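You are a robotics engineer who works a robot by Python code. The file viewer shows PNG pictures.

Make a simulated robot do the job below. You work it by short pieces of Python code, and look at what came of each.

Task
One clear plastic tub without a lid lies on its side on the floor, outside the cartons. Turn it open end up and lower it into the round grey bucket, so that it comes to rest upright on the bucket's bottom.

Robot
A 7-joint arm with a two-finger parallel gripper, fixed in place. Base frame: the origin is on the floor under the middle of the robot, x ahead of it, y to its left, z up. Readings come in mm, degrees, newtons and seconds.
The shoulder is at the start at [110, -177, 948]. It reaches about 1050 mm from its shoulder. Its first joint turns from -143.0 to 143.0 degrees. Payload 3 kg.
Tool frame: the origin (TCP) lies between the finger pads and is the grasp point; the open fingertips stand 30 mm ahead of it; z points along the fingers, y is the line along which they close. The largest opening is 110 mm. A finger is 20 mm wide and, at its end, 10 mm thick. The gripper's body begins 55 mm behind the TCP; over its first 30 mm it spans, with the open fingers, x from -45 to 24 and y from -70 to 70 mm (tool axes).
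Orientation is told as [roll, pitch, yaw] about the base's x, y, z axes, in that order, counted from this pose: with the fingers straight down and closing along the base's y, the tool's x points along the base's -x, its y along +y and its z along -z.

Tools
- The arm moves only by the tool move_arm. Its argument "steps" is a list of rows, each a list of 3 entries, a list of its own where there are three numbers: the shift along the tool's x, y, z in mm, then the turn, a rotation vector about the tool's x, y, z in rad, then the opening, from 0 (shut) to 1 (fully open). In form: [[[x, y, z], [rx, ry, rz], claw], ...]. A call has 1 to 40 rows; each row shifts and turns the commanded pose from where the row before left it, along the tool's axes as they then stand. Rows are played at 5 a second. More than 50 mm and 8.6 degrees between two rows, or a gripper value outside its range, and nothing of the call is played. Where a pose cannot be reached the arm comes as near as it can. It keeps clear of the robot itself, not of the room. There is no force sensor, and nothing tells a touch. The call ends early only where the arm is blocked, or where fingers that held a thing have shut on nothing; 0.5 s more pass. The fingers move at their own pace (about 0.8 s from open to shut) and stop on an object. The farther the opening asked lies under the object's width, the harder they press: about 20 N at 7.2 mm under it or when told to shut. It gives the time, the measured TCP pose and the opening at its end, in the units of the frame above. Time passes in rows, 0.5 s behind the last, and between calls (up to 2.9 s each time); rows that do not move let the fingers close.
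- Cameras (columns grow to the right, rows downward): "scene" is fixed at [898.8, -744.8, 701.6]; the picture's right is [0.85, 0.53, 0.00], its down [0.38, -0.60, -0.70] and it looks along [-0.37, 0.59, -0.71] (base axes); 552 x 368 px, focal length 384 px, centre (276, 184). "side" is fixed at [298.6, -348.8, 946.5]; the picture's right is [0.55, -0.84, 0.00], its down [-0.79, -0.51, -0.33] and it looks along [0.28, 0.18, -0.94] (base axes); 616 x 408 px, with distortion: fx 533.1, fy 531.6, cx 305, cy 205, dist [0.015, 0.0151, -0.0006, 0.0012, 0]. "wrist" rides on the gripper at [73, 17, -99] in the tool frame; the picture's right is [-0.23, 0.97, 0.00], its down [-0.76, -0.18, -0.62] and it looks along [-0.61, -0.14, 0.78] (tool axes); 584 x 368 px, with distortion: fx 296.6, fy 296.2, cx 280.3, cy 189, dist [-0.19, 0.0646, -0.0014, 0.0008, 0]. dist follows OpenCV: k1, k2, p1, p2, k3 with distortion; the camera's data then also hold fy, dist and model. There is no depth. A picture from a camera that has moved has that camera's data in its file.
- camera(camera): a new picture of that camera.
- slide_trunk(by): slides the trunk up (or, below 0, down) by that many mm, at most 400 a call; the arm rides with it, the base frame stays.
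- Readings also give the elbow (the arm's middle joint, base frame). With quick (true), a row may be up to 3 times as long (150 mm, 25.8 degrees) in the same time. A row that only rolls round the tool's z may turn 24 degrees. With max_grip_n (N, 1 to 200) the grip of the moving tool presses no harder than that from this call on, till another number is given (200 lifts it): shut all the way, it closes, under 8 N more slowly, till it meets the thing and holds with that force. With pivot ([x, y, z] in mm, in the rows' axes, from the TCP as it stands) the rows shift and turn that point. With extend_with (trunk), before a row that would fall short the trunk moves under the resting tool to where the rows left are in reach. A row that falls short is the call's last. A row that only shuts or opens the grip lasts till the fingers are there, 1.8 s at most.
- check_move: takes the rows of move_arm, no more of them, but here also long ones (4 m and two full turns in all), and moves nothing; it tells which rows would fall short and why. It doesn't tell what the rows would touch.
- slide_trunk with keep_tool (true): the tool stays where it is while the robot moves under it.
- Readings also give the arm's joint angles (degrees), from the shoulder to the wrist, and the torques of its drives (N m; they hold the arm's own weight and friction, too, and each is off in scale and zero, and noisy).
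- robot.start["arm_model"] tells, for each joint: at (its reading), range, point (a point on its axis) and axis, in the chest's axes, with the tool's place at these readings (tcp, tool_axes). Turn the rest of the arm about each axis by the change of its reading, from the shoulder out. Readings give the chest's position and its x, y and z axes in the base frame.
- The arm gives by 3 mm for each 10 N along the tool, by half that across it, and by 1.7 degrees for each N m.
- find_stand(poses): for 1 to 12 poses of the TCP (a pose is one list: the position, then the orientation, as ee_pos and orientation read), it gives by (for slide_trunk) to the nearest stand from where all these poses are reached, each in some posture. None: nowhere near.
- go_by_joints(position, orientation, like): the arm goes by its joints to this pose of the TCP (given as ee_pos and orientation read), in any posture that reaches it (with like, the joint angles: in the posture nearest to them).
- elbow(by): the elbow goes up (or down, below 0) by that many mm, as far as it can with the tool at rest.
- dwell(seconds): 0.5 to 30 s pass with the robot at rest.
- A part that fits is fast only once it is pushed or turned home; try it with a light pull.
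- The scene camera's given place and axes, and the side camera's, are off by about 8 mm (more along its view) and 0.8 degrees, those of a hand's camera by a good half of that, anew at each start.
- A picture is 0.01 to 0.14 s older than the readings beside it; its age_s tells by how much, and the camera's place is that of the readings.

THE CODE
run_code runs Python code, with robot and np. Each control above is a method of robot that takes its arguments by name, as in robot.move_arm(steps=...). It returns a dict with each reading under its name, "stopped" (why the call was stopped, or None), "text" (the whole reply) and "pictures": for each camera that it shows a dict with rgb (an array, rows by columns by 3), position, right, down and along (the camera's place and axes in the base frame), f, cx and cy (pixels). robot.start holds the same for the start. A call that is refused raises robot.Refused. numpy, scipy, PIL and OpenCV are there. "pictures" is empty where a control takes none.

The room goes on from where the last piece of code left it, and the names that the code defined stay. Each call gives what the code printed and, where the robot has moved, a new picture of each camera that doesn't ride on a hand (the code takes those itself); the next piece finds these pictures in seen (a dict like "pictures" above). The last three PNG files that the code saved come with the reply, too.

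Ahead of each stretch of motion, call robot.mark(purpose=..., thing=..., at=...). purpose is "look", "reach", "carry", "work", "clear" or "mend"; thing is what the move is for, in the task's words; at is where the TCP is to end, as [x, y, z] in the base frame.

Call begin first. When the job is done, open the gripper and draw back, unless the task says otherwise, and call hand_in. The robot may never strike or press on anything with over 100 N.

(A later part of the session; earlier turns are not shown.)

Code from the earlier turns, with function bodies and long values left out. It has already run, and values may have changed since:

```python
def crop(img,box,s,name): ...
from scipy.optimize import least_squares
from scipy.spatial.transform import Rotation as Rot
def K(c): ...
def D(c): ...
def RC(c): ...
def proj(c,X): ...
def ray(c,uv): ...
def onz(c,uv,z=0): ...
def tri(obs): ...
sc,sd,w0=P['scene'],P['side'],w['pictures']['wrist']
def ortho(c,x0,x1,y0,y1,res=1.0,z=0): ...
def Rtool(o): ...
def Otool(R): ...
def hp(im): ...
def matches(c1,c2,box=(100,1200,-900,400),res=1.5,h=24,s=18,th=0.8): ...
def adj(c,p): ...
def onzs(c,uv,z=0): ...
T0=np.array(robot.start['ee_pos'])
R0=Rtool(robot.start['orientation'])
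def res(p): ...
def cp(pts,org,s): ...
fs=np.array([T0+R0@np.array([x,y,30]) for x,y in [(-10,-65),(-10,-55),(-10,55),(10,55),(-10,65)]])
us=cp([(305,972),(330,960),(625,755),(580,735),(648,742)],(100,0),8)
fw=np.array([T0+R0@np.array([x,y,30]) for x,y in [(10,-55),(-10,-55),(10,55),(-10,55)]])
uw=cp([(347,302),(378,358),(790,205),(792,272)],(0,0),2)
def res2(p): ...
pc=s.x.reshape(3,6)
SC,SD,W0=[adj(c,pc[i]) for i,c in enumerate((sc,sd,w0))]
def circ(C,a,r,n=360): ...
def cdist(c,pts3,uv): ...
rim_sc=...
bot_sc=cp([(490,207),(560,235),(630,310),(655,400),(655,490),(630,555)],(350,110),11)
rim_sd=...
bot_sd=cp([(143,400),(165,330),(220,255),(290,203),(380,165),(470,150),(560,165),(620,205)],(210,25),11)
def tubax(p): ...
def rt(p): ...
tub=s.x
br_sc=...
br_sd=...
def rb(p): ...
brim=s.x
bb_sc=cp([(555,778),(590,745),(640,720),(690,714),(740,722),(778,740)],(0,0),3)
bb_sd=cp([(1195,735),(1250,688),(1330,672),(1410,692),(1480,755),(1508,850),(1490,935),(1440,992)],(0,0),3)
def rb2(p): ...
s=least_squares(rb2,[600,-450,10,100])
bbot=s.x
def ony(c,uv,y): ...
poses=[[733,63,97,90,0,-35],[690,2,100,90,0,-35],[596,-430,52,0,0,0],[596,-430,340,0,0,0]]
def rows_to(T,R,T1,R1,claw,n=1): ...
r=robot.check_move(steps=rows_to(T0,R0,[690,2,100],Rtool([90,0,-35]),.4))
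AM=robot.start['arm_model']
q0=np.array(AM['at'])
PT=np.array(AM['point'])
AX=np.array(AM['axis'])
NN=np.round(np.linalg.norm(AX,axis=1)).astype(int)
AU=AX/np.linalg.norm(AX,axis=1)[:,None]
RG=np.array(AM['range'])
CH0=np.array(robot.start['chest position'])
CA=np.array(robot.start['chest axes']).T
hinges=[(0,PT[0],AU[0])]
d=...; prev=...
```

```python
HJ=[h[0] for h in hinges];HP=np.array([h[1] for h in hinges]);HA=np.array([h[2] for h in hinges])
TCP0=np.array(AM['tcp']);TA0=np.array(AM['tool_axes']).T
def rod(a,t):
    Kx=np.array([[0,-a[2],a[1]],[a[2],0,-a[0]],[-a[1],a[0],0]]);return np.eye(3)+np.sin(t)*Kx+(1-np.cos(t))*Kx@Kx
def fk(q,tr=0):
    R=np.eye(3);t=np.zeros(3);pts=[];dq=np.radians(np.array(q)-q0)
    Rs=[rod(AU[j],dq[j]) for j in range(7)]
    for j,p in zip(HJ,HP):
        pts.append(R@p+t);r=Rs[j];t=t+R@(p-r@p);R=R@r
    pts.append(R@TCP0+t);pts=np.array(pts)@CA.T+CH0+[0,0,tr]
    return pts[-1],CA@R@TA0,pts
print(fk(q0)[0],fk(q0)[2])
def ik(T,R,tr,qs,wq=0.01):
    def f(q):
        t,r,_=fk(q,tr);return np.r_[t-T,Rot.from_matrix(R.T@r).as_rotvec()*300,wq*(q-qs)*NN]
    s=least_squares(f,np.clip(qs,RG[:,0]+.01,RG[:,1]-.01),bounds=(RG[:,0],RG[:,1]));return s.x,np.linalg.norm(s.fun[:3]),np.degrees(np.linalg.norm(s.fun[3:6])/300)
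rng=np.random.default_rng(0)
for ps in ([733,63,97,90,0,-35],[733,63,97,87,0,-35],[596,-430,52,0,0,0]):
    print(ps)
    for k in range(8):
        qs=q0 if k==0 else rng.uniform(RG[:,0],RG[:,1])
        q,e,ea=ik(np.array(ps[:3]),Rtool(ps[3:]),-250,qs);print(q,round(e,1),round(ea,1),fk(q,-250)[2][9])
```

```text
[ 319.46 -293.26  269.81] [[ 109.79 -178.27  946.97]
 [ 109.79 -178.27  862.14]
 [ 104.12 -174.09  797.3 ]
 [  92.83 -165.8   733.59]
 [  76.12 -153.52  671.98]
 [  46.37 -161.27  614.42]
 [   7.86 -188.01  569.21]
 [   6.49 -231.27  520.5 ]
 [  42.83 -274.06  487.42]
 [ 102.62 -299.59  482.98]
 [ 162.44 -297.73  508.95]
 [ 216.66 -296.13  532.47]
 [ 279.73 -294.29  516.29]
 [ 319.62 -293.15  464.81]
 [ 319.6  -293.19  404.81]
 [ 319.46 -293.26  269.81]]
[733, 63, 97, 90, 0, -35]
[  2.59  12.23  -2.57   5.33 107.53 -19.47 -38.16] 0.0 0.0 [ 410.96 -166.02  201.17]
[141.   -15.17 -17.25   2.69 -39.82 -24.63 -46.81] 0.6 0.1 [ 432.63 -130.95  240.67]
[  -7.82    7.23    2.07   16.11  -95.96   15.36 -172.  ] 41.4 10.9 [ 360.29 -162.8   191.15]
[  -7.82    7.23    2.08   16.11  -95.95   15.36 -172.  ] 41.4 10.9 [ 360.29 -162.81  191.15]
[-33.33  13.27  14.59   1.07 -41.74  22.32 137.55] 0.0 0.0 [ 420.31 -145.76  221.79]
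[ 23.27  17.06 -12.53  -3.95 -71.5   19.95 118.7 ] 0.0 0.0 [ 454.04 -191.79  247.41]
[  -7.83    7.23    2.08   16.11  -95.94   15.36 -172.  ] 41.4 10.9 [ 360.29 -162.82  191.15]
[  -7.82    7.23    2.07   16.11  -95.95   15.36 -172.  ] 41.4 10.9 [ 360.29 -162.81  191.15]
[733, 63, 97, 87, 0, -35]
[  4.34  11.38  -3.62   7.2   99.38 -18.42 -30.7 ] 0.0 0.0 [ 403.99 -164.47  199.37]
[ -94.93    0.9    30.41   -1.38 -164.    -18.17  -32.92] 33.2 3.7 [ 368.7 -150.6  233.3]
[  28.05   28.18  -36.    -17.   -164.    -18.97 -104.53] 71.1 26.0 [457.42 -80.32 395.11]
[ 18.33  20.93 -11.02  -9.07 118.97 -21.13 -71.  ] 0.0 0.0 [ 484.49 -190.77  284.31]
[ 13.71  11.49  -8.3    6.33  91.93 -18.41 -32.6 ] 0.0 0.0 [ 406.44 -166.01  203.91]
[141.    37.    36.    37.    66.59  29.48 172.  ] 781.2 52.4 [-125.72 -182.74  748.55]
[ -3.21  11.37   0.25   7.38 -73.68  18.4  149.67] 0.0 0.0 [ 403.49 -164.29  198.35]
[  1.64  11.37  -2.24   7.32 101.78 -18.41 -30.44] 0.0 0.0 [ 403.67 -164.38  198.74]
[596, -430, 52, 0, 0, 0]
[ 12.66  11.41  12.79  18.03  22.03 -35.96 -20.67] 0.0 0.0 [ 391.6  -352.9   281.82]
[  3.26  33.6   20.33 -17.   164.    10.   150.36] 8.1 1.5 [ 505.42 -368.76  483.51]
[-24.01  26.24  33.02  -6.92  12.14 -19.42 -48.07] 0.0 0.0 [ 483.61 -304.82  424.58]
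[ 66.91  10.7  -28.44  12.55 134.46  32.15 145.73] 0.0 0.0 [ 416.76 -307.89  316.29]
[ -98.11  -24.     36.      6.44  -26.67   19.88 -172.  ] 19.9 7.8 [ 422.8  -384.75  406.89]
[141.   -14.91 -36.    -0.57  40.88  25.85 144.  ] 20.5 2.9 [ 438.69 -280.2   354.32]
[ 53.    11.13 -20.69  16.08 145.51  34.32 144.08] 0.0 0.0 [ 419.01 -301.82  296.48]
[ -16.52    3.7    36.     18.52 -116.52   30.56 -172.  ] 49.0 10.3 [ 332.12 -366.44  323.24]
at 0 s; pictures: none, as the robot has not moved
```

```python
st_sc=cp([(568,325),(585,295),(635,282),(685,290),(706,320),(690,350),(640,362),(590,355)],(0,0),3)
st_sd=cp([(629,835),(655,765),(735,724),(810,750),(850,830),(660,905)],(0,0),3)
st_w=cp([(1024,270),(1000,205),(960,175),(1005,340),(850,428),(790,415),(745,365)],(0,0),2)
def rs(p):
    r=circ(p[:3],np.array([0,0,1.]),p[3]);return np.concatenate([cdist(SC,r,st_sc),cdist(SD,r,st_sd),cdist(W0,r,st_w)*.3])
s=least_squares(rs,[380,-190,200,52]);stk=s.x;print('stack',stk,np.std(s.fun))
def dense(pts,n=4):
    return np.vstack([pts[i]+(pts[i+1]-pts[i])*np.linspace(0,1,n,endpoint=False)[:,None] for i in range(len(pts)-1)]+[pts[-1:]])
def dcyl(X,c,r,h):
    a=np.hypot(X[:,0]-c[0],X[:,1]-c[1])-r;b=X[:,2]-h
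    return np.where((a>0)&(b>0),np.hypot(a,b),np.maximum(a,b))
BC=np.array([596,-448.])
def dseg2(p,a,b):
    a=np.array(a,float);b=np.array(b,float);t=np.clip((p-a)@(b-a)/((b-a)@(b-a)),0,1);return np.linalg.norm(p-a-t[:,None]*(b-a),axis=1)
def dbucket(X):
    p=np.c_[np.hypot(X[:,0]-BC[0],X[:,1]-BC[1]),X[:,2]]
    return np.minimum(np.minimum(dseg2(p,(102,0),(126,245)),dseg2(p,(126,245),(133,258))),dseg2(p,(133,258),(155,255)))
def dflap(X):
    d=dseg2(X[:,1:],(-80,296),(150,386));d2=dseg2(X[:,1:],(150,0),(150,386))
    return np.hypot(np.minimum(d,d2),np.maximum(685-X[:,0],0))
def dstack(X): return dcyl(X,stk,54,stk[2]+3)
def clear(q,tr):
    T,R,pts=fk(q,tr);X=dense(np.vstack([pts[:-1],T-R[:,2]*100]))
    return np.array([dstack(X).min(),dbucket(X).min(),dflap(X).min(),X[:,2].min()])
from scipy.optimize import minimize
def best(T,R,tr,qs,marg=1.0):
    def eq(x):
        t,r,_=fk(x[:7],tr);return np.r_[t-T,Rot.from_matrix(R.T@r).as_rotvec()*300]
    s=minimize(lambda x:-x[7],np.r_[qs,0],method='SLSQP',bounds=[(a+marg,b-marg) for a,b in RG]+[(None,None)],constraints=[{'type':'eq','fun':eq},{'type':'ineq','fun':lambda x:clear(x[:7],tr)[:3]-x[7]}],options={'maxiter':100})
    return s.x[:7],clear(s.x[:7],tr),np.abs(eq(s.x)).max()
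for tr in (-250,-220):
  for ps in ([733,63,97,90,0,-35],[733,63,97,87,0,-35]):
    print(tr,ps)
    for qs in ([18.33,20.93,-11.02,-9.07,118.97,-21.13,-71],[-33,13,14,1,138,-22,-43],[0,20,0,-9,118,-21,-60]):
        q,c,e=best(np.array(ps[:3]),Rtool(ps[3:]),tr,np.array(qs,float));print(q,c,round(e,2),fk(q,tr)[2][9])
```

```text
stack [ 380.55 -190.02  198.12   52.54] 0.7593490160412956
-250 [733, 63, 97, 90, 0, -35]
[ -8.1   21.76   3.39 -10.42 125.31 -26.04 -69.07] [ 89.15 147.13 169.17  96.99] 0.0 [ 490.96 -157.31  285.34]
[ -8.1   21.76   3.39 -10.42 125.31 -26.04 -69.07] [ 89.15 147.13 169.17  96.99] 0.0 [ 490.96 -157.31  285.34]
[ -8.1   21.76   3.39 -10.42 125.31 -26.04 -69.07] [ 89.15 147.13 169.17  96.99] 0.0 [ 490.96 -157.31  285.34]
-250 [733, 63, 97, 87, 0, -35]
[ -7.47  23.11   3.16 -12.1  124.25 -25.5  -71.37] [101.83 143.22 169.06 102.23] 0.0 [ 500.97 -157.41  302.78]
[ -7.47  23.11   3.16 -12.1  124.25 -25.5  -71.37] [101.83 143.22 169.06 102.23] 0.0 [ 500.97 -157.41  302.78]
[ -7.47  23.11   3.16 -12.1  124.25 -25.5  -71.37] [101.83 143.22 169.06 102.23] 0.0 [ 500.97 -157.41  302.78]
-220 [733, 63, 97, 90, 0, -35]
[ -6.42  16.44   2.13  -2.49 122.29 -22.94 -56.59] [ 50.29 157.08 170.98 102.76] 5.73 [ 448.22 -162.1   258.31]
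[ -6.75  16.45   2.11  -2.5  122.6  -22.8  -56.03] [ 50.81 159.23 168.42 102.37] 5.02 [ 448.16 -160.    258.36]
[ -6.27  16.37   2.12  -2.48 122.44 -22.79 -56.53] [ 48.29 157.06 173.24 100.05] 4.2 [ 447.01 -163.01  257.09]
-220 [733, 63, 97, 87, 0, -35]
[ -8.    18.94   2.89  -6.3  123.44 -23.53 -62.  ] [ 76.94 151.57 169.06 102.23] 0.0 [ 469.65 -156.98  283.18]
[ -8.    18.94   2.89  -6.3  123.44 -23.53 -62.  ] [ 76.94 151.57 169.06 102.23] 0.0 [ 469.65 -156.98  283.18]
[ -8.    18.94   2.89  -6.3  123.45 -23.53 -62.  ] [ 76.94 151.57 169.06 102.23] 0.0 [ 469.65 -156.98  283.18]
at 0 s; pictures: none, as the robot has not moved
```

```python
def box(x,y,z,st=12):
    g=[np.linspace(a,b,max(2,int((b-a)/st)+1)) for a,b in(x,y,z)];return np.array(np.meshgrid(*g)).reshape(3,-1).T
def handpts(gap):
    h=gap/2
    return np.vstack([box((-10,10),(h,h+16),(-55,30)),box((-10,10),(-h-16,-h),(-55,30)),box((-45,28),(-max(72,h+35),max(72,h+35)),(-125,-55)),box((24,95),(-8,42),(-122,-78))])
def hclear(T,R,gap,extra=None):
    H=handpts(gap) if extra is None else extra
    X=T+H@R.T;return np.array([dstack(X).min(),dbucket(X).min(),dflap(X).min(),X[:,2].min()])
Rg=Rtool([87,0,-35.4])
for W in ([625,-25,160],[630,-40,140],[620,-20,200],[630,-60,180]):
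    q,c,e=best(np.array(W,float),Rg,-250,np.array([-7,25,3,-15,124,-28,-71.]));print(W,q,c,round(e,2))
    cs=[];hs=[];ts=[]
    for t in np.linspace(0,1,21):
        qq=q0+(q-q0)*t;T,R,_=fk(qq);cs.append(clear(qq,0));hs.append(hclear(T,R,110));ts.append(T)
    print(' joints arm',np.min(cs,0),'hand',np.min(hs,0));print(np.array(ts)[::4].round().tolist())
    cs=[];hs=[]
    for tr in np.linspace(0,-250,26):
        T,R,_=fk(q,tr);cs.append(clear(q,tr));hs.append(hclear(T,R,110))
    print(' trunk arm',np.min(cs,0),'hand',np.min(hs,0))
for tr in(-250,-200):
  for ps in ([596,-435,52,0,0,0],[606,-440,52,0,0,-35]):
    q,c,e=best(np.array(ps[:3],float),Rtool(ps[3:]),tr,np.array([20,26,3,-12,30,-19,-30.]));print(tr,ps,q,c,round(e,2),hclear(np.array(ps[:3]),Rtool(ps[3:]),30))
```

```text
[625, -25, 160] [-57.89  24.57  35.   -16.   108.77 -33.06 -64.36] [ 72.24 163.84 177.74 159.06] 108.5
 joints arm [168.21  76.98 118.99 328.17] hand [ 27.56   0.12   1.33 185.31]
[[319.0, -293.0, 270.0], [371.0, -352.0, 231.0], [478.0, -345.0, 253.0], [594.0, -254.0, 309.0], [664.0, -102.0, 372.0], [637.0, 83.0, 410.0]]
 trunk arm [ 72.24 163.58  91.26 159.06] hand [181.68 243.8   24.41  67.89]
[630, -40, 140] [-55.16  24.11  35.   -16.   107.71 -33.58 -65.53] [ 61.59 143.13 176.44 152.86] 94.66
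 joints arm [168.35  75.38 124.43 325.88] hand [ 28.85   0.     2.92 183.1 ]
[[319.0, -293.0, 270.0], [365.0, -355.0, 230.0], [466.0, -353.0, 249.0], [580.0, -269.0, 302.0], [653.0, -125.0, 364.0], [637.0, 55.0, 403.0]]
 trunk arm [ 61.59 142.17  92.74 152.86] hand [158.91 216.05  24.64  61.91]
[620, -20, 200] [-57.49  25.13  35.   -16.   110.69 -32.49 -61.95] [ 80.83 166.59 164.45 167.19] 103.02
 joints arm [168.92  79.9  116.88 330.7 ] hand [ 26.99   0.02   0.59 187.96]
[[319.0, -293.0, 270.0], [376.0, -352.0, 234.0], [488.0, -343.0, 259.0], [609.0, -252.0, 319.0], [680.0, -102.0, 386.0], [655.0, 83.0, 421.0]]
 trunk arm [ 80.83 166.59  77.8  167.19] hand [194.28 242.65   4.83  75.69]
[630, -60, 180] [-51.71  25.12  35.   -16.   110.11 -32.56 -63.21] [ 74.69 130.17 144.87 166.9 ] 88.59
 joints arm [170.53  80.1  123.26 330.61] hand [ 29.13   0.33   2.25 187.89]
[[319.0, -293.0, 270.0], [372.0, -358.0, 233.0], [480.0, -359.0, 258.0], [602.0, -282.0, 318.0], [683.0, -148.0, 384.0], [676.0, 29.0, 421.0]]
 trunk arm [ 74.69 128.91  64.46 166.9 ] hand [170.67 192.52   0.1   76.17]
-250 [596, -435, 52, 0, 0, 0] [-28.35  22.69  34.18  -3.95  22.09 -22.45 -47.39] [217.45 103.39 322.75 152.  ] 0.0 [182.02   4.94 310.14  22.  ]
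-250 [606, -440, 52, 0, 0, -35] [-26.44  20.73  32.63  -1.6   26.3  -24.33  -9.29] [201.97 103.59 324.5  152.  ] 0.0 [181.45   8.39 314.71  22.  ]
-200 [596, -435, 52, 0, 0, 0] [ 21.63  29.89   4.66 -14.54   0.09 -10.52 -31.04] [272.24 103.39 362.44 152.  ] 0.0 [182.02   4.94 310.14  22.  ]
-200 [606, -440, 52, 0, 0, -35] [ 19.64  29.2    5.91 -13.03   0.84 -11.85   2.85] [282.62 103.59 363.23 152.  ] 0.0 [181.45   8.39 314.71  22.  ]
at 0 s; pictures: none, as the robot has not moved
```

```python
def ikfix(T,R,tr,qs,j,v):
    idx=[i for i in range(7) if i!=j]
    def full(x):
        q=np.zeros(7);q[idx]=x;q[j]=v;return q
    def f(x):
        t,r,_=fk(full(x),tr);return np.r_[t-T,Rot.from_matrix(R.T@r).as_rotvec()*300]
    s=least_squares(f,np.clip(qs,RG[:,0]+.01,RG[:,1]-.01)[idx],bounds=(RG[idx,0],RG[idx,1]),max_nfev=60);return full(s.x),np.linalg.norm(s.fun)
G=np.array([733,63,97.])
for tr in(-250,-200):
 for T in (G,G-Rg[:,2]*60,np.array([650,-10,130.]),np.array([625,-25,160.])):
    print(tr,T)
    for q4 in (-16.5,-10,0,10,20):
        for qs in ([0,22,0,q4,120,-26,-70],[-40,18,20,q4,140,-26,-60],[40,18,-20,q4,100,-26,-60]):
            q,e=ikfix(T,Rg,tr,np.array(qs,float),3,q4)
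            if e<1: print('   ',q,clear(q,tr),fk(q,tr)[2][9])
```

```text
-250 [733.  63.  97.]
    [ 15.35  21.58  -9.65 -10.   121.53 -21.85 -72.72] [ 88.62 126.89 168.69 102.23] [ 489.33 -186.55  289.45]
    [-31.23  21.12  15.54 -10.   128.28 -26.88 -60.78] [ 89.4  165.84 168.69 102.23] [ 476.63 -125.47  291.73]
    [ 15.35  21.58  -9.65 -10.   121.53 -21.85 -72.72] [ 88.62 126.89 168.69 102.23] [ 489.33 -186.55  289.45]
    [ 32.19  13.88 -16.7    0.    90.49 -17.41 -48.55] [ 23.09 152.38 168.69 102.23] [ 429.18 -187.62  233.19]
    [-44.15  12.96  19.36   0.   142.93 -22.15 -39.81] [ 28.59 181.51 168.69 102.23] [ 417.97 -136.5   233.1 ]
    [ 32.19  13.88 -16.7    0.    90.49 -17.41 -48.55] [ 23.09 152.38 168.69 102.23] [ 429.18 -187.62  233.19]
-250 [698.29  14.16 100.14]
    [ -0.33  25.08   3.18 -16.5  118.97 -27.94 -81.01] [ 88.14  98.77 196.16 105.39] [ 503.05 -204.6   321.23]
    [ -0.33  25.08   3.18 -16.5  118.97 -27.94 -81.01] [ 88.14  98.77 196.16 105.39] [ 503.05 -204.6   321.23]
    [ -0.33  25.08   3.18 -16.5  118.97 -27.94 -81.01] [ 88.14  98.77 196.16 105.39] [ 503.05 -204.6   321.23]
    [ 44.98  19.56 -20.77 -10.   107.97 -19.59 -73.81] [ 62.32  85.73 196.18 105.37] [ 449.94 -254.    281.89]
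    [-53.37  17.55  27.19 -10.   136.87 -30.14 -51.54] [ 43.19 148.85 196.18 105.37] [ 431.56 -131.99  282.02]
    [ 44.98  19.56 -20.77 -10.   107.97 -19.59 -73.81] [ 62.32  85.73 196.18 105.37] [ 449.94 -254.    281.89]
    [ 66.38   8.18 -25.82   0.    53.5  -18.46 -40.59] [ -3.42 144.1  196.18 105.37] [ 381.65 -219.04  225.28]
    [ 66.38   8.18 -25.82   0.    53.5  -18.46 -40.59] [ -3.42 144.1  196.18 105.37] [ 381.65 -219.04  225.28]
    [-25.19   7.32  14.38  10.   131.73 -18.27 -25.55] [-24.23 152.89 196.18 105.37] [ 361.86 -209.01  189.36]
    [-25.19   7.32  14.38  10.   131.73 -18.27 -25.55] [-24.23 152.89 196.18 105.37] [ 361.86 -209.01  189.36]
    [ 37.64   6.47 -16.86  10.    62.74 -21.88 -23.67] [-28.16 160.   196.18 105.37] [ 359.56 -173.9   191.84]
-250 [650. -10. 130.]
    [ 55.75  23.84 -28.34 -16.5  122.41 -22.26 -87.14] [ 59.74  72.97 186.   135.23] [ 445.2  -282.49  332.45]
    [-52.09  23.28  35.61 -16.5  111.56 -33.08 -67.58] [ 42.43 119.65 186.   135.23] [ 440.34 -161.71  344.54]
    [ 55.75  23.84 -28.34 -16.5  122.41 -22.26 -87.14] [ 59.74  72.97 186.   135.23] [ 445.2  -282.49  332.45]
-250 [625. -25. 160.]
    [-16.78   0.86  18.18  20.   127.87 -14.57  -4.74] [ 12.85 131.6  178.   165.23] [ 282.36 -276.88  192.28]
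    [-16.78   0.86  18.18  20.   127.87 -14.57  -4.74] [ 12.85 131.6  178.   165.23] [ 282.36 -276.88  192.28]
    [ 65.55  -7.27 -36.    20.     2.61 -35.52 -26.71] [  3.1  140.66 178.   165.14] [333.69 -98.07 270.23]
-200 [733.  63.  97.]
-200 [698.29  14.16 100.14]
    [  7.15  20.09  -1.43 -10.   117.85 -25.25 -72.8 ] [ 69.66 106.27 196.18 105.37] [ 467.64 -209.19  306.62]
    [-13.32  19.8    8.77 -10.   123.14 -27.64 -67.93] [ 65.57 121.08 196.18 105.37] [ 464.2  -181.07  307.84]
    [  7.15  20.09  -1.43 -10.   117.85 -25.25 -72.8 ] [ 69.66 106.27 196.18 105.37] [ 467.64 -209.19  306.62]
    [ 34.06  12.64 -13.28   0.    89.08 -20.09 -51.59] [ 19.26 130.7  196.18 105.37] [ 402.45 -217.42  254.22]
    [-34.34  11.72  16.28   0.   140.57 -24.08 -45.03] [ 11.84 148.7  196.18 105.37] [ 396.72 -174.29  254.48]
    [ 34.06  12.64 -13.28   0.    89.08 -20.09 -51.59] [ 19.26 130.7  196.18 105.37] [ 402.45 -217.42  254.22]
-200 [650. -10. 130.]
    [ 30.93  23.31 -12.76 -16.5  118.02 -25.6  -88.93] [ 63.15  76.16 186.   135.23] [ 466.21 -262.38  346.53]
    [-27.59  23.    20.9  -16.5  114.48 -32.14 -77.11] [ 53.95 104.38 186.   135.23] [ 463.95 -188.41  355.01]
    [ 30.93  23.31 -12.76 -16.5  118.02 -25.6  -88.93] [ 63.15  76.16 186.   135.23] [ 466.21 -262.38  346.53]
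    [ 65.23  15.92 -24.71 -10.    89.86 -18.24 -73.26] [ 43.75  90.67 186.   135.23] [ 396.52 -286.97  303.48]
    [ 65.23  15.92 -24.71 -10.    89.86 -18.24 -73.26] [ 43.75  90.67 186.   135.23] [ 396.52 -286.97  303.48]
    [-41.67   2.57  21.35  10.   158.83 -17.65 -33.46] [ -2.38 138.21 186.   135.23] [ 323.37 -244.27  236.45]
    [-41.67   2.57  21.35  10.   158.83 -17.65 -33.46] [ -2.38 138.21 186.   135.23] [ 323.37 -244.27  236.45]
    [ 86.77  -5.24 -28.37  10.     7.09 -29.34 -35.3 ] [ -5.02 150.28 186.1  134.86] [ 345.59 -140.98  266.88]
-200 [625. -25. 160.]
    [ 60.91  22.29 -27.42 -16.5  115.12 -21.93 -89.1 ] [ 50.5   75.1  178.   165.23] [ 423.78 -303.33  361.05]
    [-58.65  20.32  36.   -16.5  120.64 -35.03 -64.91] [ 36.99 117.49 178.04 165.03] [ 417.8  -156.98  370.02]
    [ 60.91  22.29 -27.42 -16.5  115.12 -21.93 -89.1 ] [ 50.5   75.1  178.   165.23] [ 423.78 -303.33  361.05]
at 0 s; pictures: none, as the robot has not moved
```

```python
def jac(q,tr):
    T,R,_=fk(q,tr);J=np.zeros((6,7))
    for i in range(7):
        qq=q.copy();qq[i]+=1e-3;t,r,_=fk(qq,tr);J[:3,i]=(t-T)/1e-3;J[3:,i]=Rot.from_matrix(r@R.T).as_rotvec()*300/1e-3
    return T,R,J
def track(q,T1,R1,tr,Wt=np.ones(7),it=30):
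    q=q.copy()
    for k in range(it):
        T,R,J=jac(q,tr);e=np.r_[T1-T,Rot.from_matrix(R1@R.T).as_rotvec()*300]
        if np.linalg.norm(e)<.05:break
        Wv=1/Wt.astype(float)
        for _ in range(3):
            Jw=J*Wv;dq=Wv*(Jw.T@np.linalg.solve(Jw@Jw.T+.05*np.eye(6),e))
            hit=((q>=RG[:,1]-1e-6)&(dq>0))|((q<=RG[:,0]+1e-6)&(dq<0))
            if not hit.any():break
            Wv[hit]=0
        dq*=min(1,4/np.abs(dq).max());q=np.clip(q+dq,RG[:,0],RG[:,1])
    return q,np.linalg.norm(e)
def manifold(q,T,R,tr,step=6,n=45):
    out=[q]
    for sgn in(1,-1):
        qq=q.copy();pv=None
        for k in range(n):
            J=jac(qq,tr)[2];v=np.linalg.svd(J)[2][-1]
            v=v*sgn*np.sign(v[0]) if pv is None else v*np.sign(v@pv);pv=v
            qn,e=track(np.clip(qq+step*v,RG[:,0],RG[:,1]),T,R,tr,it=8)
            if e>1 or np.linalg.norm(qn-qq)<1:break
            qq=qn;out.append(qq)
    return np.array(out)
for roll,dz,trs in((82,3,(-170,-200,-230)),(78,6,(-140,-170,-200)),(74,9,(-110,-140,-170))):
    R=Rtool([roll,0,-35.4]);Gq=G+[0,0,dz]
    for tr in trs:
        for nm,T in(('grasp',Gq),('pre',Gq-R[:,2]*60),('W',np.array([650,-15,150.+dz*2]))):
            q,e=ikfix(T,R,tr,np.array([0,22,0,-12,120,-26,-70.]),2,2)
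            if e>1: print(roll,tr,nm,'no',round(e),q);continue
            m=manifold(q,T,R,tr);c=np.array([clear(x,tr) for x in m])
            print(roll,tr,nm,q.round(),clear(q,tr).round(),'worst',c.min(0).round())
```

```text
82 -170 grasp no 13 [ -7.5   16.06   2.    -2.23 119.14 -19.93 -54.43]
82 -170 pre [ -0.  20.   2. -10. 118. -24. -70.] [ 81. 108. 179. 122.] worst [ 19. 102. 179. 122.]
82 -170 W no 17 [  6.49  24.32   2.   -17.   113.07 -27.51 -84.71]
82 -200 grasp [ -7.  20.   2.  -7. 122. -22. -63.] [ 95. 148. 168. 114.] worst [ 44. 142. 168. 114.]
82 -200 pre [  0.  23.   2. -14. 119. -25. -77.] [ 91. 102. 179. 122.] worst [ -2.  91. 179. 122.]
82 -200 W no 35 [  7.18  25.     2.   -17.   110.67 -27.77 -82.65]
82 -230 grasp [ -6.  23.   2. -12. 124. -24. -72.] [113. 143. 168. 114.] worst [  7. 126. 168. 114.]
82 -230 pre [  1.  26.   2. -17. 119. -26. -82.] [ 97.  98. 180. 122.] worst [-18.  84. 179. 122.]
82 -230 W no 53 [  7.8   25.74   2.   -17.   108.31 -28.01 -80.4 ]
78 -140 grasp no 21 [ -8.2   15.89   2.    -2.1  117.1  -18.47 -53.24]
78 -140 pre [ -1.  19.   2.  -8. 116. -22. -66.] [ 88. 110. 165. 136.] worst [ 48. 106. 165. 136.]
78 -140 W no 12 [  5.58  24.22   2.   -17.   114.1  -26.02 -84.91]
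78 -170 grasp no 3 [ -7.55  16.44   2.    -2.11 115.38 -18.96 -51.31]
78 -170 pre [ -0.  22.   2. -13. 118. -24. -75.] [100. 104. 165. 136.] worst [ 23.  96. 165. 136.]
78 -170 W no 30 [  6.35  24.9    2.   -17.   111.46 -26.26 -82.75]
78 -200 grasp [ -7.  22.   2. -10. 122. -22. -68.] [118. 146. 161. 124.] worst [ 38. 134. 161. 124.]
78 -200 pre [  0.  25.   2. -16. 119. -24. -80.] [107. 101. 165. 136.] worst [  4.  90. 165. 136.]
78 -200 W no 48 [  7.04  25.63   2.   -17.   108.84 -26.49 -80.39]
74 -110 grasp no 30 [ -9.04  15.74   2.    -1.97 114.98 -16.99 -51.79]
74 -110 pre [ -2.  17.   2.  -5. 112. -20. -58.] [ 95. 115. 149. 150.] worst [ 80. 113. 149. 150.]
74 -110 W no 5 [  4.47  24.13   2.   -17.   115.4  -24.51 -85.15]
74 -140 grasp no 11 [ -8.36  16.27   2.    -1.97 113.09 -17.49 -49.78]
74 -140 pre [ -1.  22.   2. -11. 117. -22. -72.] [111. 110. 149. 150.] worst [ 52. 102. 149. 150.]
74 -140 W no 24 [  5.31  24.8    2.   -17.   112.52 -24.73 -82.87]
74 -170 grasp [ -8.  20.   2.  -8. 118. -19. -61.] [123. 150. 146. 134.] worst [ 73. 143. 146. 134.]
74 -170 pre [ -1.  24.   2. -15. 118. -23. -78.] [118. 108. 149. 150.] worst [ 33.  97. 149. 150.]
74 -170 W no 42 [  6.08  25.53   2.   -17.   109.63 -24.95 -80.39]
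at 0 s; pictures: none, as the robot has not moved
```

```python
tubpts=np.vstack([circ(np.array([0,-48,z]),np.array([0,0,1.]),49.5,36) for z in(-8,12,32,55)])
for tr in(-200,-220):
  for W,o in(([640,30,115],[82,0,-12]),([640,40,115],[82,0,-5]),([635,50,115],[82,0,0]),([635,50,125],[78,0,0]),([615,70,120],[82,0,5]),([615,60,120],[78,0,10]),([615,50,115],[70,0,10])):
    T=np.array(W,float);R=Rtool(o)
    for q3 in(2,-10):
        q,e=ikfix(T,R,tr,np.array([0,22,0,-12,120,-26,-70.]),2,q3)
        cs=[];hs=[];ts=[]
        for t in np.linspace(80,tr,30):
            T_,R_,_=fk(q,t);cs.append(clear(q,t));hs.append(hclear(T_,R_,110));ts.append(hclear(T_,R_,0,tubpts))
        print(tr,W,o,q.round(),round(e),'arm',np.min(cs,0).round(),'hand',np.min(hs,0).round(),'tub',np.min(ts,0).round())
```

```text
-200 [640, 30, 115] [82, 0, -12] [  4.  22.   2. -10.  91. -27. -64.] 0 arm [119.  65.  66. 129.] hand [132. 186.  10.  34.] tub [245. 302.   0.  11.]
-200 [640, 30, 115] [82, 0, -12] [ 26.  20. -10.  -7.  83. -24. -57.] 0 arm [108.  60.  66. 129.] hand [132. 186.  10.  34.] tub [245. 302.   0.  11.]
-200 [640, 40, 115] [82, 0, -5] [  3.  19.   2.  -4.  85. -29. -49.] 0 arm [110.  67.  54. 129.] hand [139. 199.   4.  34.] tub [249. 314.   0.  11.]
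-200 [640, 40, 115] [82, 0, -5] [ 26.  16. -10.  -1.  70. -27. -40.] 7 arm [ 88.  65.  59. 134.] hand [136. 198.   9.  38.] tub [246. 312.   1.  14.]
-200 [635, 50, 115] [82, 0, 0] [  2.  17.   2.  -1.  83. -30. -42.] 7 arm [101.  74.  55. 134.] hand [141. 206.  10.  38.] tub [248. 322.   5.  14.]
-200 [635, 50, 115] [82, 0, 0] [ 25.  17. -10.  -0.  68. -27. -39.] 16 arm [ 96.  71.  62. 139.] hand [136. 206.  16.  43.] tub [244. 320.  10.  18.]
-200 [635, 50, 125] [78, 0, 0] [  1.  21.   2.  -6.  80. -28. -51.] 0 arm [147.  76.  50. 146.] hand [145. 202.   5.  48.] tub [247. 316.   1.  18.]
-200 [635, 50, 125] [78, 0, 0] [ 24.  17. -10.  -0.  66. -27. -37.] 2 arm [111.  71.  52. 147.] hand [144. 202.   6.  50.] tub [247. 316.   2.  19.]
-200 [615, 70, 120] [82, 0, 5] [ -0.  18.   2.  -1.  81. -31. -42.] 5 arm [104.  89.  61. 137.] hand [143. 224.  17.  42.] tub [249. 340.  23.  18.]
-200 [615, 70, 120] [82, 0, 5] [ 23.  17. -10.  -0.  66. -28. -38.] 14 arm [ 98.  86.  68. 143.] hand [138. 224.  24.  47.] tub [245. 339.  27.  22.]
-200 [615, 60, 120] [78, 0, 10] [  0.  18.   2.  -1.  74. -31. -40.] 8 arm [125.  84.  52. 146.] hand [139. 209.   8.  48.] tub [235. 322.  23.  17.]
-200 [615, 60, 120] [78, 0, 10] [ 22.  17. -10.  -0.  61. -29. -36.] 17 arm [119.  79.  59. 151.] hand [134. 208.  15.  52.] tub [232. 321.  28.  21.]
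-200 [615, 50, 115] [70, 0, 10] [ -0.  22.   2.  -6.  68. -28. -48.] 0 arm [172.  90.  46. 149.] hand [140. 193.   3.  38.] tub [226. 301.  17.   5.]
-200 [615, 50, 115] [70, 0, 10] [ 22.  18. -10.  -0.  55. -28. -34.] 2 arm [135.  81.  48. 151.] hand [139. 192.   5.  39.] tub [225. 301.  19.   6.]
-220 [640, 30, 115] [82, 0, -12] [  4.  24.   2. -13.  91. -27. -68.] 0 arm [126.  63.  66. 129.] hand [132. 186.  10.  34.] tub [245. 302.   0.  11.]
-220 [640, 30, 115] [82, 0, -12] [ 25.  23. -10. -11.  89. -25. -64.] 0 arm [120.  57.  66. 129.] hand [132. 186.  10.  34.] tub [245. 302.   0.  11.]
-220 [640, 40, 115] [82, 0, -5] [  3.  22.   2.  -9.  85. -29. -58.] 0 arm [132.  65.  54. 129.] hand [139. 199.   4.  34.] tub [249. 313.   0.  11.]
-220 [640, 40, 115] [82, 0, -5] [ 25.  19. -10.  -5.  76. -26. -48.] 0 arm [111.  59.  54. 129.] hand [139. 199.   4.  34.] tub [249. 313.   0.  11.]
-220 [635, 50, 115] [82, 0, 0] [  2.  20.   2.  -5.  82. -30. -49.] 0 arm [122.  71.  50. 129.] hand [144. 207.   5.  34.] tub [250. 322.   2.  11.]
-220 [635, 50, 115] [82, 0, 0] [ 25.  17. -10.  -1.  69. -28. -38.] 6 arm [ 92.  68.  54. 133.] hand [142. 207.   9.  37.] tub [248. 322.   4.  13.]
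-220 [635, 50, 125] [78, 0, 0] [  2.  24.   2. -10.  80. -28. -57.] 0 arm [160.  75.  50. 146.] hand [145. 202.   5.  48.] tub [247. 316.   1.  18.]
-220 [635, 50, 125] [78, 0, 0] [ 22.  22. -10.  -7.  74. -26. -49.] 0 arm [145.  68.  50. 146.] hand [145. 202.   5.  48.] tub [247. 316.   1.  18.]
-220 [615, 70, 120] [82, 0, 5] [ -0.  21.   2.  -6.  80. -30. -51.] 0 arm [131.  88.  57. 134.] hand [145. 225.  14.  39.] tub [250. 340.  20.  16.]
-220 [615, 70, 120] [82, 0, 5] [ 22.  17. -10.  -0.  67. -29. -37.] 4 arm [ 94.  83.  60. 136.] hand [143. 224.  16.  41.] tub [249. 340.  22.  17.]
-220 [615, 60, 120] [78, 0, 10] [  0.  20.   2.  -3.  73. -31. -44.] 0 arm [138.  84.  45. 141.] hand [144. 210.   3.  43.] tub [238. 322.  18.  13.]
-220 [615, 60, 120] [78, 0, 10] [ 22.  18. -10.  -0.  62. -29. -35.] 7 arm [114.  78.  51. 145.] hand [140. 209.   7.  47.] tub [235. 322.  22.  16.]
-220 [615, 50, 115] [70, 0, 10] [ -0.  25.   2.  -9.  68. -28. -53.] 0 arm [185.  92.  47. 149.] hand [140. 193.   3.  38.] tub [226. 301.  17.   5.]
-220 [615, 50, 115] [70, 0, 10] [ 20.  23. -10.  -6.  62. -26. -44.] 0 arm [169.  82.  47. 149.] hand [140. 193.   3.  38.] tub [226. 301.  17.   5.]
at 0 s; pictures: none, as the robot has not moved
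```

```python
def plane(c,u1,u2):
    n=np.cross(ray(c,u1),ray(c,u2));return n/np.linalg.norm(n)
c3=lambda p:cp(p,(0,0),3)
n=plane(SC,c3([1096,264]),c3([1222,14]))
for u in([912,129],[755,0]):
    d=ray(SD,c3(u));print('flap edge',SD['position']+d*((SC['position']-SD['position'])@n)/(d@n))
print('side flap',tri([(SC,c3([1183,85])),(SD,c3([537,148]))]))
print('handle ear',tri([(SC,c3([458,800])),(SD,c3([1768,908]))]))
for u in([1183,575],[1147,680],[1160,820],[1240,960],[1415,1057]): print('handle',onz(SD,c3(u),235),onz(SD,c3(u),200))
def dflap(X):
    d=dseg2(X[:,1:],(-81,296),(150,386));d2=dseg2(X[:,1:],(150,0),(150,386))
    return np.hypot(np.minimum(d,d2),np.maximum(692-X[:,0],0))
tr=-220
for W,o in(([800,-190,120],[82,0,-85]),([790,-180,120],[82,0,-75]),([780,-190,130],[70,0,-80]),([760,-190,130],[60,0,-80]),([790,-200,130],[70,0,-90]),([810,-200,130],[70,0,-90]),([810,-190,140],[75,0,-80])):
    T=np.array(W,float);R=Rtool(o)
    for q3 in(2,):
        q,e=ikfix(T,R,tr,np.array([0,22,0,-12,150,-26,-70.]),2,q3)
        cs=[];hs=[];ts=[]
        for t in np.linspace(80,tr,30):
            T_,R_,_=fk(q,t);cs.append(clear(q,t));hs.append(hclear(T_,R_,40));ts.append(hclear(T_,R_,0,tubpts))
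        print(tr,W,o,q.round(),round(e),'arm',np.min(cs,0).round(),'hand',np.min(hs,0).round(),'tub',np.min(ts,0).round())
```

```text
flap edge [696.98 -79.88 294.22]
flap edge [693.15   6.22 332.26]
side flap (array([635.51, 102.16, 305.54]), [array([-22.31,  13.45]), array([ -1.79, -39.25])])
handle ear (array([ 598.68, -592.56,  237.79]), [array([-3.01,  0.96]), array([-1.93, -2.88])])
handle [ 593.07 -303.18  235.  ] [ 607.7  -300.95  200.  ]
handle [ 538.42 -315.67  235.  ] [ 550.36 -314.06  200.  ]
handle [ 484.46 -354.42  235.  ] [ 493.75 -354.71  200.  ]
handle [ 449.82 -415.31  235.  ] [ 457.41 -418.59  200.  ]
handle [ 455.29 -497.94  235.  ] [ 463.15 -505.28  200.  ]
-220 [800, -190, 120] [82, 0, -85] [  4.  25.   2. -17. 164. -25. -86.] 15 arm [ 97.  69. 128. 131.] hand [232.  52.  30.  53.] tub [345. 128.  59.  13.]
-220 [790, -180, 120] [82, 0, -75] [  7.  25.   2. -17. 153. -25. -85.] 5 arm [101.  54. 125. 130.] hand [222.  50.  27.  53.] tub [333. 136.  39.  13.]
-220 [780, -190, 130] [70, 0, -80] [  6.  27.   2. -17. 156. -20. -84.] 42 arm [131.  54. 133. 135.] hand [231.  46.  33.  52.] tub [335. 127.  57.  -6.]
-220 [760, -190, 130] [60, 0, -80] [  6.  28.   2. -17. 151. -16. -79.] 65 arm [163.  48. 136. 140.] hand [228.  39.  36.  45.] tub [319. 116.  61. -21.]
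-220 [790, -200, 130] [70, 0, -90] [  5.  27.   2. -17. 164. -20. -84.] 48 arm [136.  59. 141. 139.] hand [240.  43.  44.  55.] tub [344. 118.  77.  -3.]
-220 [810, -200, 130] [70, 0, -90] [  4.  28.   2. -17. 164. -19. -83.] 37 arm [149.  60. 140. 150.] hand [249.  48.  43.  66.] tub [352. 125.  76.   6.]
-220 [810, -190, 140] [75, 0, -80] [  5.  27.   2. -17. 158. -21. -84.] 20 arm [138.  58. 129. 152.] hand [248.  57.  30.  71.] tub [356. 142.  54.  20.]
at 0 s; pictures: none, as the robot has not moved
```

```python
def dbucket(X):
    rel=X[:,:2]-BC;p=np.c_[np.hypot(*rel.T),X[:,2]]
    d=np.minimum(np.minimum(dseg2(p,(102,0),(126,245)),dseg2(p,(126,245),(133,258))),dseg2(p,(133,258),(143,255)))
    return np.minimum(d,np.hypot(dseg2(p,(150,235),(150,215)),np.maximum(rel[:,0],0)))
tr=-215
Rg=Rtool([83,0,-35.4]);G=np.array([729,57.5,100.]);Pre=G-Rg[:,2]*58
qG,e=ikfix(G,Rg,tr,np.array([0,22,0,-12,120,-26,-70.]),2,2);print(qG,e,clear(qG,tr))
qP,e=ikfix(Pre,Rg,tr,qG,2,2);print(qP,e,clear(qP,tr))
def sweep(qa,ta,qb,tb,gap=40,n=15,tubon=False):
    cs=[];hs=[];ts=[]
    for t in np.linspace(0,1,n):
        q=qa+(qb-qa)*t;k=ta+(tb-ta)*t;T,R,_=fk(q,k);cs.append(clear(q,k));hs.append(hclear(T,R,gap))
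        if tubon: ts.append(hclear(T,R,0,tubpts))
    return (np.min(cs,0)-45).round(),np.min(hs,0).round(),(np.min(ts,0).round() if tubon else None)
for o in ([60,0,-35],[45,0,-35],[45,0,-20],[30,0,-35],[30,0,-10],[15,0,-20],[0,0,-20]):
  for y in (-170,-195):
    R=Rtool(o)
    def f(q):
        T,r,p=fk(q,tr);mid=T-r[:,2]*90
        return np.r_[Rot.from_matrix(R.T@r).as_rotvec()*300,mid[1]-y,T[2]-105,(q[2]-2)*5,(q[3]+14)*5]
    q=least_squares(f,qP).x
    print(o,fk(q,tr)[0].round(),q.round(),'desc',sweep(q,50,q,tr,n=25)[:2],'scoop',sweep(q,tr,qP,tr)[:2])
```

```text
[ -5.55  21.68   2.   -10.35 122.82 -23.54 -69.13] 5.861308909292843e-13 [101.11 141.2  174.61 112.19]
[  1.37  24.17   2.   -15.38 118.66 -26.2  -79.67] 8.409198062729522e-13 [ 90.2   99.06 185.07 119.26]
[60, 0, -35] [ 750. -106.  105.] [ 10.  27.   2. -14.  94. -18. -59.] desc (array([155., -17.,  51., 110.]), array([180.,  82.,   0.,  59.])) scoop (array([ 45., -17., 118.,  74.]), array([170., 112.,  89.,  42.]))
[60, 0, -35] [ 744. -131.  105.] [ 13.  28.   2. -14.  91. -19. -59.] desc (array([160., -37.,  76., 110.]), array([170.,  58.,   9.,  59.])) scoop (array([ 45., -37., 123.,  74.]), array([163.,  88.,  95.,  42.]))
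[45, 0, -35] [ 761. -118.  105.] [  7.  29.   2. -14.  78. -14. -42.] desc (array([197.,  25.,  50., 131.]), array([202.,  83.,   2.,  58.])) scoop (array([ 45.,  24., 100.,  74.]), array([173., 110.,  70.,  42.]))
[45, 0, -35] [ 757. -143.  105.] [ 10.  29.   2. -14.  76. -14. -43.] desc (array([200.,   4.,  75., 131.]), array([193.,  60.,  18.,  58.])) scoop (array([ 45.,   4., 109.,  74.]), array([168.,  87.,  78.,  42.]))
[45, 0, -20] [ 719. -110.  105.] [  9.  30.   2. -14.  67. -17. -46.] desc (array([197.,  15.,  51., 131.]), array([165.,  77.,   0.,  58.])) scoop (array([ 45.,  13., 100.,  74.]), array([155., 104.,  73.,  42.]))
[45, 0, -20] [ 714. -135.  105.] [ 11.  30.   2. -14.  65. -17. -46.] desc (array([199.,  -6.,  76., 131.]), array([158.,  52.,   7.,  58.])) scoop (array([ 45.,  -6., 108.,  74.]), array([148.,  79.,  82.,  42.]))
[30, 0, -35] [ 755. -133.  105.] [  4.  31.   2. -14.  53. -11. -17.] desc (array([228.,  66.,  48., 147.]), array([210.,  81.,   8.,  61.])) scoop (array([45., 43., 80., 74.]), array([166., 104.,  59.,  36.]))
[30, 0, -35] [ 752. -158.  105.] [  6.  31.   2. -14.  52. -12. -19.] desc (array([228.,  45.,  73., 147.]), array([203.,  59.,  32.,  61.])) scoop (array([45., 36., 95., 74.]), array([162.,  82.,  70.,  37.]))
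[30, 0, -10] [ 704. -126.  105.] [  5.  31.   2. -14.  44. -15. -33.] desc (array([214.,  55.,  49., 147.]), array([165.,  70.,   1.,  61.])) scoop (array([45., 40., 83., 74.]), array([143.,  93.,  62.,  42.]))
[30, 0, -10] [ 701. -151.  105.] [  8.  31.   2. -14.  43. -16. -34.] desc (array([211.,  33.,  74., 147.]), array([161.,  45.,  22.,  61.])) scoop (array([45., 29., 95., 74.]), array([138.,  68.,  71.,  42.]))
[15, 0, -20] [ 719. -148.  105.] [  1.  32.   2. -14.  23. -13.  -3.] desc (array([230.,  91.,  47., 157.]), array([186.,  79.,   6.,  67.])) scoop (array([45., 48., 63., 74.]), array([143.,  92.,  56.,  30.]))
[15, 0, -20] [ 717. -173.  105.] [  3.  32.   2. -14.  23. -13.  -5.] desc (array([228.,  68.,  72., 157.]), array([181.,  55.,  31.,  67.])) scoop (array([45., 45., 81., 74.]), array([137.,  73.,  69.,  30.]))
[0, 0, -20] [ 701. -170.  105.] [  -3.   32.    2.  -14.  179.   14. -160.] desc (array([222., 109.,  44., 160.]), array([179.,  82.,  12.,  75.])) scoop (array([45., 53., 44., 73.]), array([175.,  85.,  67.,  20.]))
[0, 0, -20] [ 701. -195.  105.] [  -1.   32.    2.  -14.  179.   14. -163.] desc (array([221.,  86.,  69., 160.]), array([175.,  59.,  37.,  75.])) scoop (array([45., 50., 69., 73.]), array([175.,  64.,  76.,  20.]))
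at 0 s; pictures: none, as the robot has not moved
```

```python
def solveW(o,y,z,q4=-14,qs=None):
    R=Rtool(o)
    def f(q):
        T,r,p=fk(q,tr);mid=T-r[:,2]*90
        return np.r_[Rot.from_matrix(R.T@r).as_rotvec()*300,mid[1]-y,T[2]-z,(q[2]-2)*5,(q[3]-q4)*5]
    return least_squares(f,qP if qs is None else qs).x
for o,y,z in(([20,0,-35],-203,105),([25,0,-35],-203,130),([25,0,-35],-205,150),([30,0,-35],-205,150)):
    q=solveW(o,y,z)
    print(o,fk(q,tr)[0].round(),q.round(),'desc',sweep(q,50,q,tr,n=25,tubon=True),'\n   scoop',sweep(q,tr,qP,tr,tubon=True))
qW=solveW([25,0,-35],-205,140)
def simrows(q,tr,T1,R1,n=10,Wt=np.ones(7)):
    T,R,_=fk(q,tr);rv=Rot.from_matrix(R.T@R1).as_rotvec();out=[]
    for t in np.linspace(0,1,n+1)[1:]:
        q,e=track(q,T+(T1-T)*t,R@Rot.from_rotvec(rv*t).as_matrix(),tr,Wt);out.append((q,e))
    return out
for T1,o in(([450,-280,350],[10,-20,-10]),([480,-260,360],[15,-20,-15]),([420,-280,340],[10,-25,-10])):
    out=simrows(q0,0,np.array(T1,float),Rtool(o));q1,e=out[-1]
    print(T1,o,q1,max(x[1] for x in out),np.min([hclear(*fk(x[0])[:2],110) for x in out],0),sweep(q1,0,qW,0,n=25))
    print('  ',[fk(q1+(qW-q1)*t)[0].round().tolist() for t in np.linspace(0,1,7)])
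    print('  ',robot.check_move(steps=rows_to(T0,R0,T1,Rtool(o),.35,6))['text'])
```

```text
[20, 0, -35] [ 739. -178.  105.] [  5.  32.   2. -14.  33. -11.  -0.] desc (array([235.,  57.,  80., 154.]), array([201.,  50.,  39.,  64.]), array([230.,  69.,  71.,  20.])) 
   scoop (array([45., 42., 90., 74.]), array([151.,  72.,  74.,  29.]), array([182., 102.,  69., -29.]))
[25, 0, -35] [ 758. -172.  130.] [  6.  32.   2. -14.  40. -12.  -6.] desc (array([251.,  63.,  80., 176.]), array([216.,  58.,  33.,  88.]), array([249.,  86.,  61.,  39.])) 
   scoop (array([45., 41., 81., 74.]), array([161.,  72.,  55.,  42.]), array([207., 117.,  69., -13.]))
[25, 0, -35] [ 766. -174.  150.] [  6.  33.   2. -14.  38. -13.  -4.] desc (array([264.,  74.,  82., 196.]), array([228.,  61.,  34., 108.]), array([257.,  88.,  63.,  59.])) 
   scoop (array([45., 41., 72., 74.]), array([164.,  65.,  43.,  42.]), array([213., 117.,  69.,  -3.]))
[30, 0, -35] [ 772. -168.  150.] [  7.  32.   2. -14.  47. -13. -13.] desc (array([262.,  65.,  83., 192.]), array([227.,  62.,  35., 106.]), array([264.,  99.,  54.,  54.])) 
   scoop (array([45., 38., 76., 74.]), array([168.,  70.,  45.,  42.]), array([228., 129.,  70.,  -0.]))
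[450, -280, 350] [10, -20, -10] [ 34.9   -3.02  13.41  36.65  44.73 -36.52   7.54] 0.002517484124240001 [ 48.07  61.87 252.49 246.51] (array([202.,  89., 152., 347.]), array([129.,   7.,  69., 264.]), None)
   [[450.0, -280.0, 350.0], [549.0, -366.0, 328.0], [646.0, -411.0, 316.0], [731.0, -404.0, 310.0], [790.0, -347.0, 313.0], [803.0, -260.0, 328.0], [762.0, -174.0, 355.0]]
   every row is in reach
[480, -260, 360] [15, -20, -15] [ 30.13  -2.03  10.67  35.9   42.49 -36.89  12.76] 0.0035328678940707045 [ 49.16  60.91 217.67 246.99] (array([210.,  93., 152., 350.]), array([144.,  13.,  69., 268.]), None)
   [[480.0, -260.0, 360.0], [581.0, -326.0, 335.0], [674.0, -360.0, 321.0], [751.0, -353.0, 314.0], [799.0, -309.0, 317.0], [804.0, -241.0, 330.0], [762.0, -174.0, 355.0]]
   every row is in reach
[420, -280, 340] [10, -25, -10] [ 39.14  -3.8   36.    37.    69.59 -23.99  23.34] 4.0958048202585795 [ 47.11  65.08 275.06 245.49] (array([186., 114., 152., 372.]), array([112.,  60.,  69., 289.]), None)
   [[422.0, -281.0, 337.0], [526.0, -504.0, 408.0], [584.0, -643.0, 437.0], [660.0, -665.0, 400.0], [759.0, -556.0, 351.0], [811.0, -360.0, 336.0], [762.0, -174.0, 355.0]]
   would fall short: row 4 (row 4: joint 3, 4 at its end (1 is at the shoulder); short by 20.0 mm and 5.0 degrees; the last pose is in reach with the trunk moved by 50.0 mm; with extend_with the robot looks for a place from which the rows are in reach)
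at 0 s; pictures: scene, side
```

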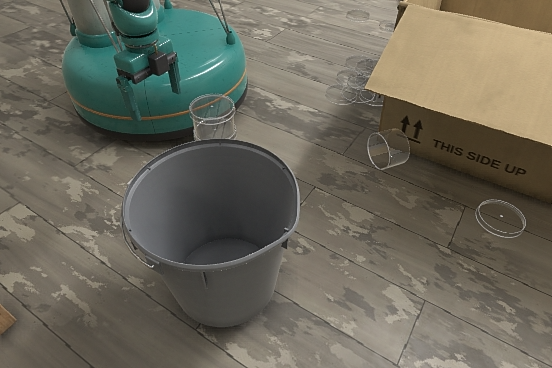

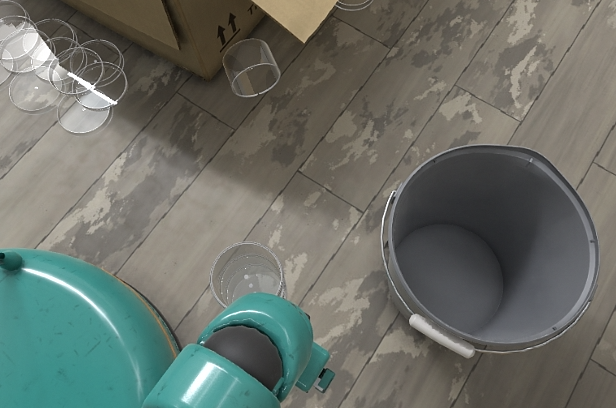

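```python
qW=solveW([25,0,-35],-212,145);print(qW,fk(qW,0)[0],sweep(qW,0,qW,tr,n=25),sweep(qW,tr,qP,tr))
for T1,o in(([600,-220,430],[20,-15,-25]),([640,-200,430],[20,-10,-30]),([560,-220,410],[20,-15,-20]),([660,-190,420],[25,-10,-30])):
  for Wt in(np.ones(7),NN**2):
    out=simrows(q0,0,np.array(T1,float),Rtool(o),Wt=Wt);q1,e=out[-1]
    print(T1,o,q1,round(max(x[1] for x in out),1),np.min([hclear(*fk(x[0])[:2],110) for x in out],0),sweep(q1,0,qW,0,n=25))
    print('  ',[fk(q1+(qW-q1)*t)[0].round().tolist() for t in np.linspace(0,1,7)])
  print('  ',robot.check_move(steps=rows_to(T0,R0,T1,Rtool(o),.35,10))['text'])
```

```text
[  6.53  32.68   2.   -14.    38.09 -12.5   -5.29] [ 763.05 -180.84  360.  ] (array([260.,  65.,  89., 191.]), array([223.,  54.,  41., 103.]), None) (array([45., 39., 78., 74.]), array([162.,  60.,  48.,  42.]), None)
[600, -220, 430] [20, -15, -25] [ 13.04   5.73  13.56  31.53  49.02 -37.97  38.04] 0.0 [ 56.03  68.62 158.5  253.52] (array([281., 184., 160., 403.]), array([248., 137.,  77., 317.]), None)
   [[600.0, -220.0, 430.0], [695.0, -266.0, 429.0], [770.0, -291.0, 418.0], [821.0, -289.0, 400.0], [839.0, -260.0, 380.0], [821.0, -218.0, 365.0], [763.0, -181.0, 360.0]]
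[600, -220, 430] [20, -15, -25] [ 13.85   5.65  11.57  31.72  45.56 -38.68  36.17] 0.0 [ 56.03  68.62 158.5  253.52] (array([274., 184., 160., 403.]), array([248., 135.,  77., 317.]), None)
   [[600.0, -220.0, 430.0], [693.0, -258.0, 424.0], [768.0, -279.0, 412.0], [818.0, -276.0, 395.0], [837.0, -250.0, 377.0], [819.0, -213.0, 364.0], [763.0, -181.0, 360.0]]
   every row is in reach
[640, -200, 430] [20, -10, -30] [  4.83   8.14  14.59  28.33  47.66 -37.72  44.35] 0.0 [ 56.1   65.13 135.61 253.51] (array([288., 190., 160., 404.]), array([269., 150.,  77., 317.]), None)
   [[640.0, -200.0, 430.0], [724.0, -235.0, 429.0], [788.0, -255.0, 418.0], [828.0, -253.0, 401.0], [839.0, -232.0, 381.0], [818.0, -203.0, 366.0], [763.0, -181.0, 360.0]]
[640, -200, 430] [20, -10, -30] [  6.89   8.09  11.25  28.7   41.92 -38.75  41.75] 0.0 [ 56.12  65.16 135.61 253.53] (array([278., 190., 160., 404.]), array([269., 150.,  77., 317.]), None)
   [[640.0, -200.0, 430.0], [721.0, -225.0, 423.0], [784.0, -239.0, 411.0], [824.0, -236.0, 395.0], [835.0, -220.0, 379.0], [815.0, -198.0, 365.0], [763.0, -181.0, 360.0]]
   every row is in reach
[560, -220, 410] [20, -15, -20] [ 17.99   3.59  12.43  33.06  50.19 -38.26  31.61] 0.0 [ 54.35  69.85 163.77 251.44] (array([271., 165., 160., 397.]), array([209., 108.,  77., 313.]), None)
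   [[560.0, -220.0, 410.0], [663.0, -271.0, 406.0], [746.0, -301.0, 397.0], [805.0, -301.0, 383.0], [831.0, -271.0, 368.0], [818.0, -224.0, 358.0], [763.0, -181.0, 360.0]]
[560, -220, 410] [20, -15, -20] [ 18.24   3.55  11.63  33.12  48.8  -38.56  30.81] 0.0 [ 54.35  69.85 163.77 251.44] (array([270., 164., 160., 397.]), array([209., 107.,  77., 313.]), None)
   [[560.0, -220.0, 410.0], [662.0, -268.0, 404.0], [745.0, -296.0, 395.0], [804.0, -295.0, 380.0], [830.0, -266.0, 366.0], [817.0, -222.0, 358.0], [763.0, -181.0, 360.0]]
   every row is in reach
[660, -190, 420] [25, -10, -30] [  6.07   8.34  11.14  27.01  43.79 -36.21  39.18] 0.0 [ 55.56  58.71 122.74 251.89] (array([275., 190., 160., 402.]), array([277., 150.,  77., 316.]), None)
   [[660.0, -190.0, 420.0], [736.0, -219.0, 412.0], [794.0, -234.0, 401.0], [828.0, -233.0, 386.0], [836.0, -218.0, 371.0], [814.0, -197.0, 362.0], [763.0, -181.0, 360.0]]
[660, -190, 420] [25, -10, -30] [  9.74   8.24   5.61  27.53  34.21 -37.69  34.72] 0.0 [ 55.58  58.72 122.74 251.92] (array([265., 190., 160., 401.]), array([277., 150.,  77., 315.]), None)
   [[660.0, -190.0, 420.0], [731.0, -202.0, 405.0], [786.0, -208.0, 391.0], [820.0, -207.0, 378.0], [829.0, -199.0, 367.0], [810.0, -189.0, 360.0], [763.0, -181.0, 360.0]]
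   every row is in reach
at 0 s; pictures: scene, side
```

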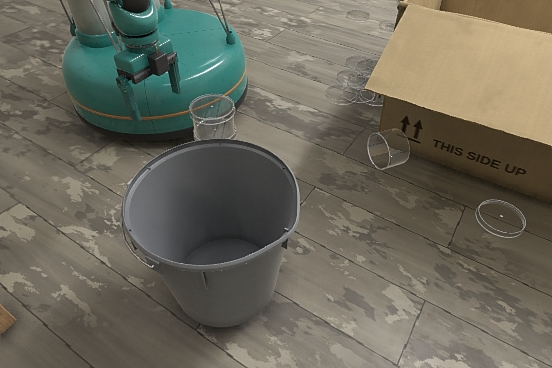

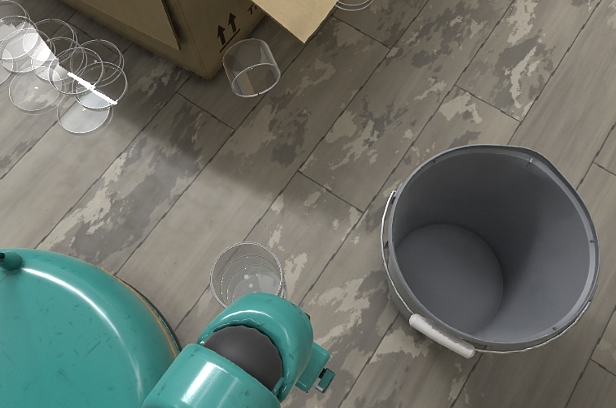

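```python
LOG=[]
def state(r):
    global cur,T,R,q,trk
    cur=r;T=np.array(r['ee_pos']);R=Rtool(r['orientation']);q=np.array(r['joint angles']);trk=r['chest position'][2]-CH0[2]
    LOG.append(r);print(r['text']);print('stopped',r['stopped'],'model err',fk(q,trk)[0]-T,'trunk',round(trk,1),'arm clear',clear(q,trk)-45)
def rows_path(T,R,poses,claws):
    rows=[]
    if np.isscalar(claws): claws=[claws]*len(poses)
    for (T1,R1),c in zip(poses,claws):
        rows.append([(R.T@(T1-T)).tolist(),Rot.from_matrix(R.T@R1).as_rotvec().tolist(),float(c)]);T,R=T1,R1
    return rows
def ease(n):
    t=np.linspace(0,1,n+1)[1:];return .35*t+.65*(3*t**2-2*t**3)
def line(T,R,T1,R1,n):
    rv=Rot.from_matrix(R.T@R1).as_rotvec();return [(T+(np.array(T1,float)-T)*t,R@Rot.from_rotvec(rv*t).as_matrix()) for t in ease(n)]
robot.mark(purpose='reach',thing='clear plastic tub lying on its side',at=G.tolist())
r=robot.move_arm(steps=rows_path(T0,R0,line(T0,R0,[560,-220,410],Rtool([20,-15,-20]),10),np.linspace(.93,.36,10)))
state(r)
print(sweep(q,trk,qW,trk,n=25))
```

```text
time: 3.0
ee_pos: [560.2, -220.8, 409.0]
orientation: [19.7, -14.9, -20.2]
finger_gap: 39.7
joint angles: [11.0, 3.9, 27.2, 31.7, 71.5, -32.0, 42.3]
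joint torques: [0.22, 10.06, 2.03, 1.49, 0.19, 0.35, 0.08]
elbow: [288.0, -361.6, 564.9]
joints allow a turn about the tool's z of: [140.0, -210.0]
trunk travel left (down, up): [-255.0, 635.0]
chest position: [1.8, -1.2, 863.3]
chest axes: [[1.0, 0.0, -0.0011], [0.0, 1.0, 0.0019], [0.0011, -0.0019, 1.0]]
stopped None model err [-0.14 -0.48  1.57] trunk 1.4 arm clear [271.81 211.95 265.9  456.5 ]
(array([272., 165., 161., 401.]), array([210., 124.,  78., 317.]), None)
at 3 s; pictures: scene, side
```

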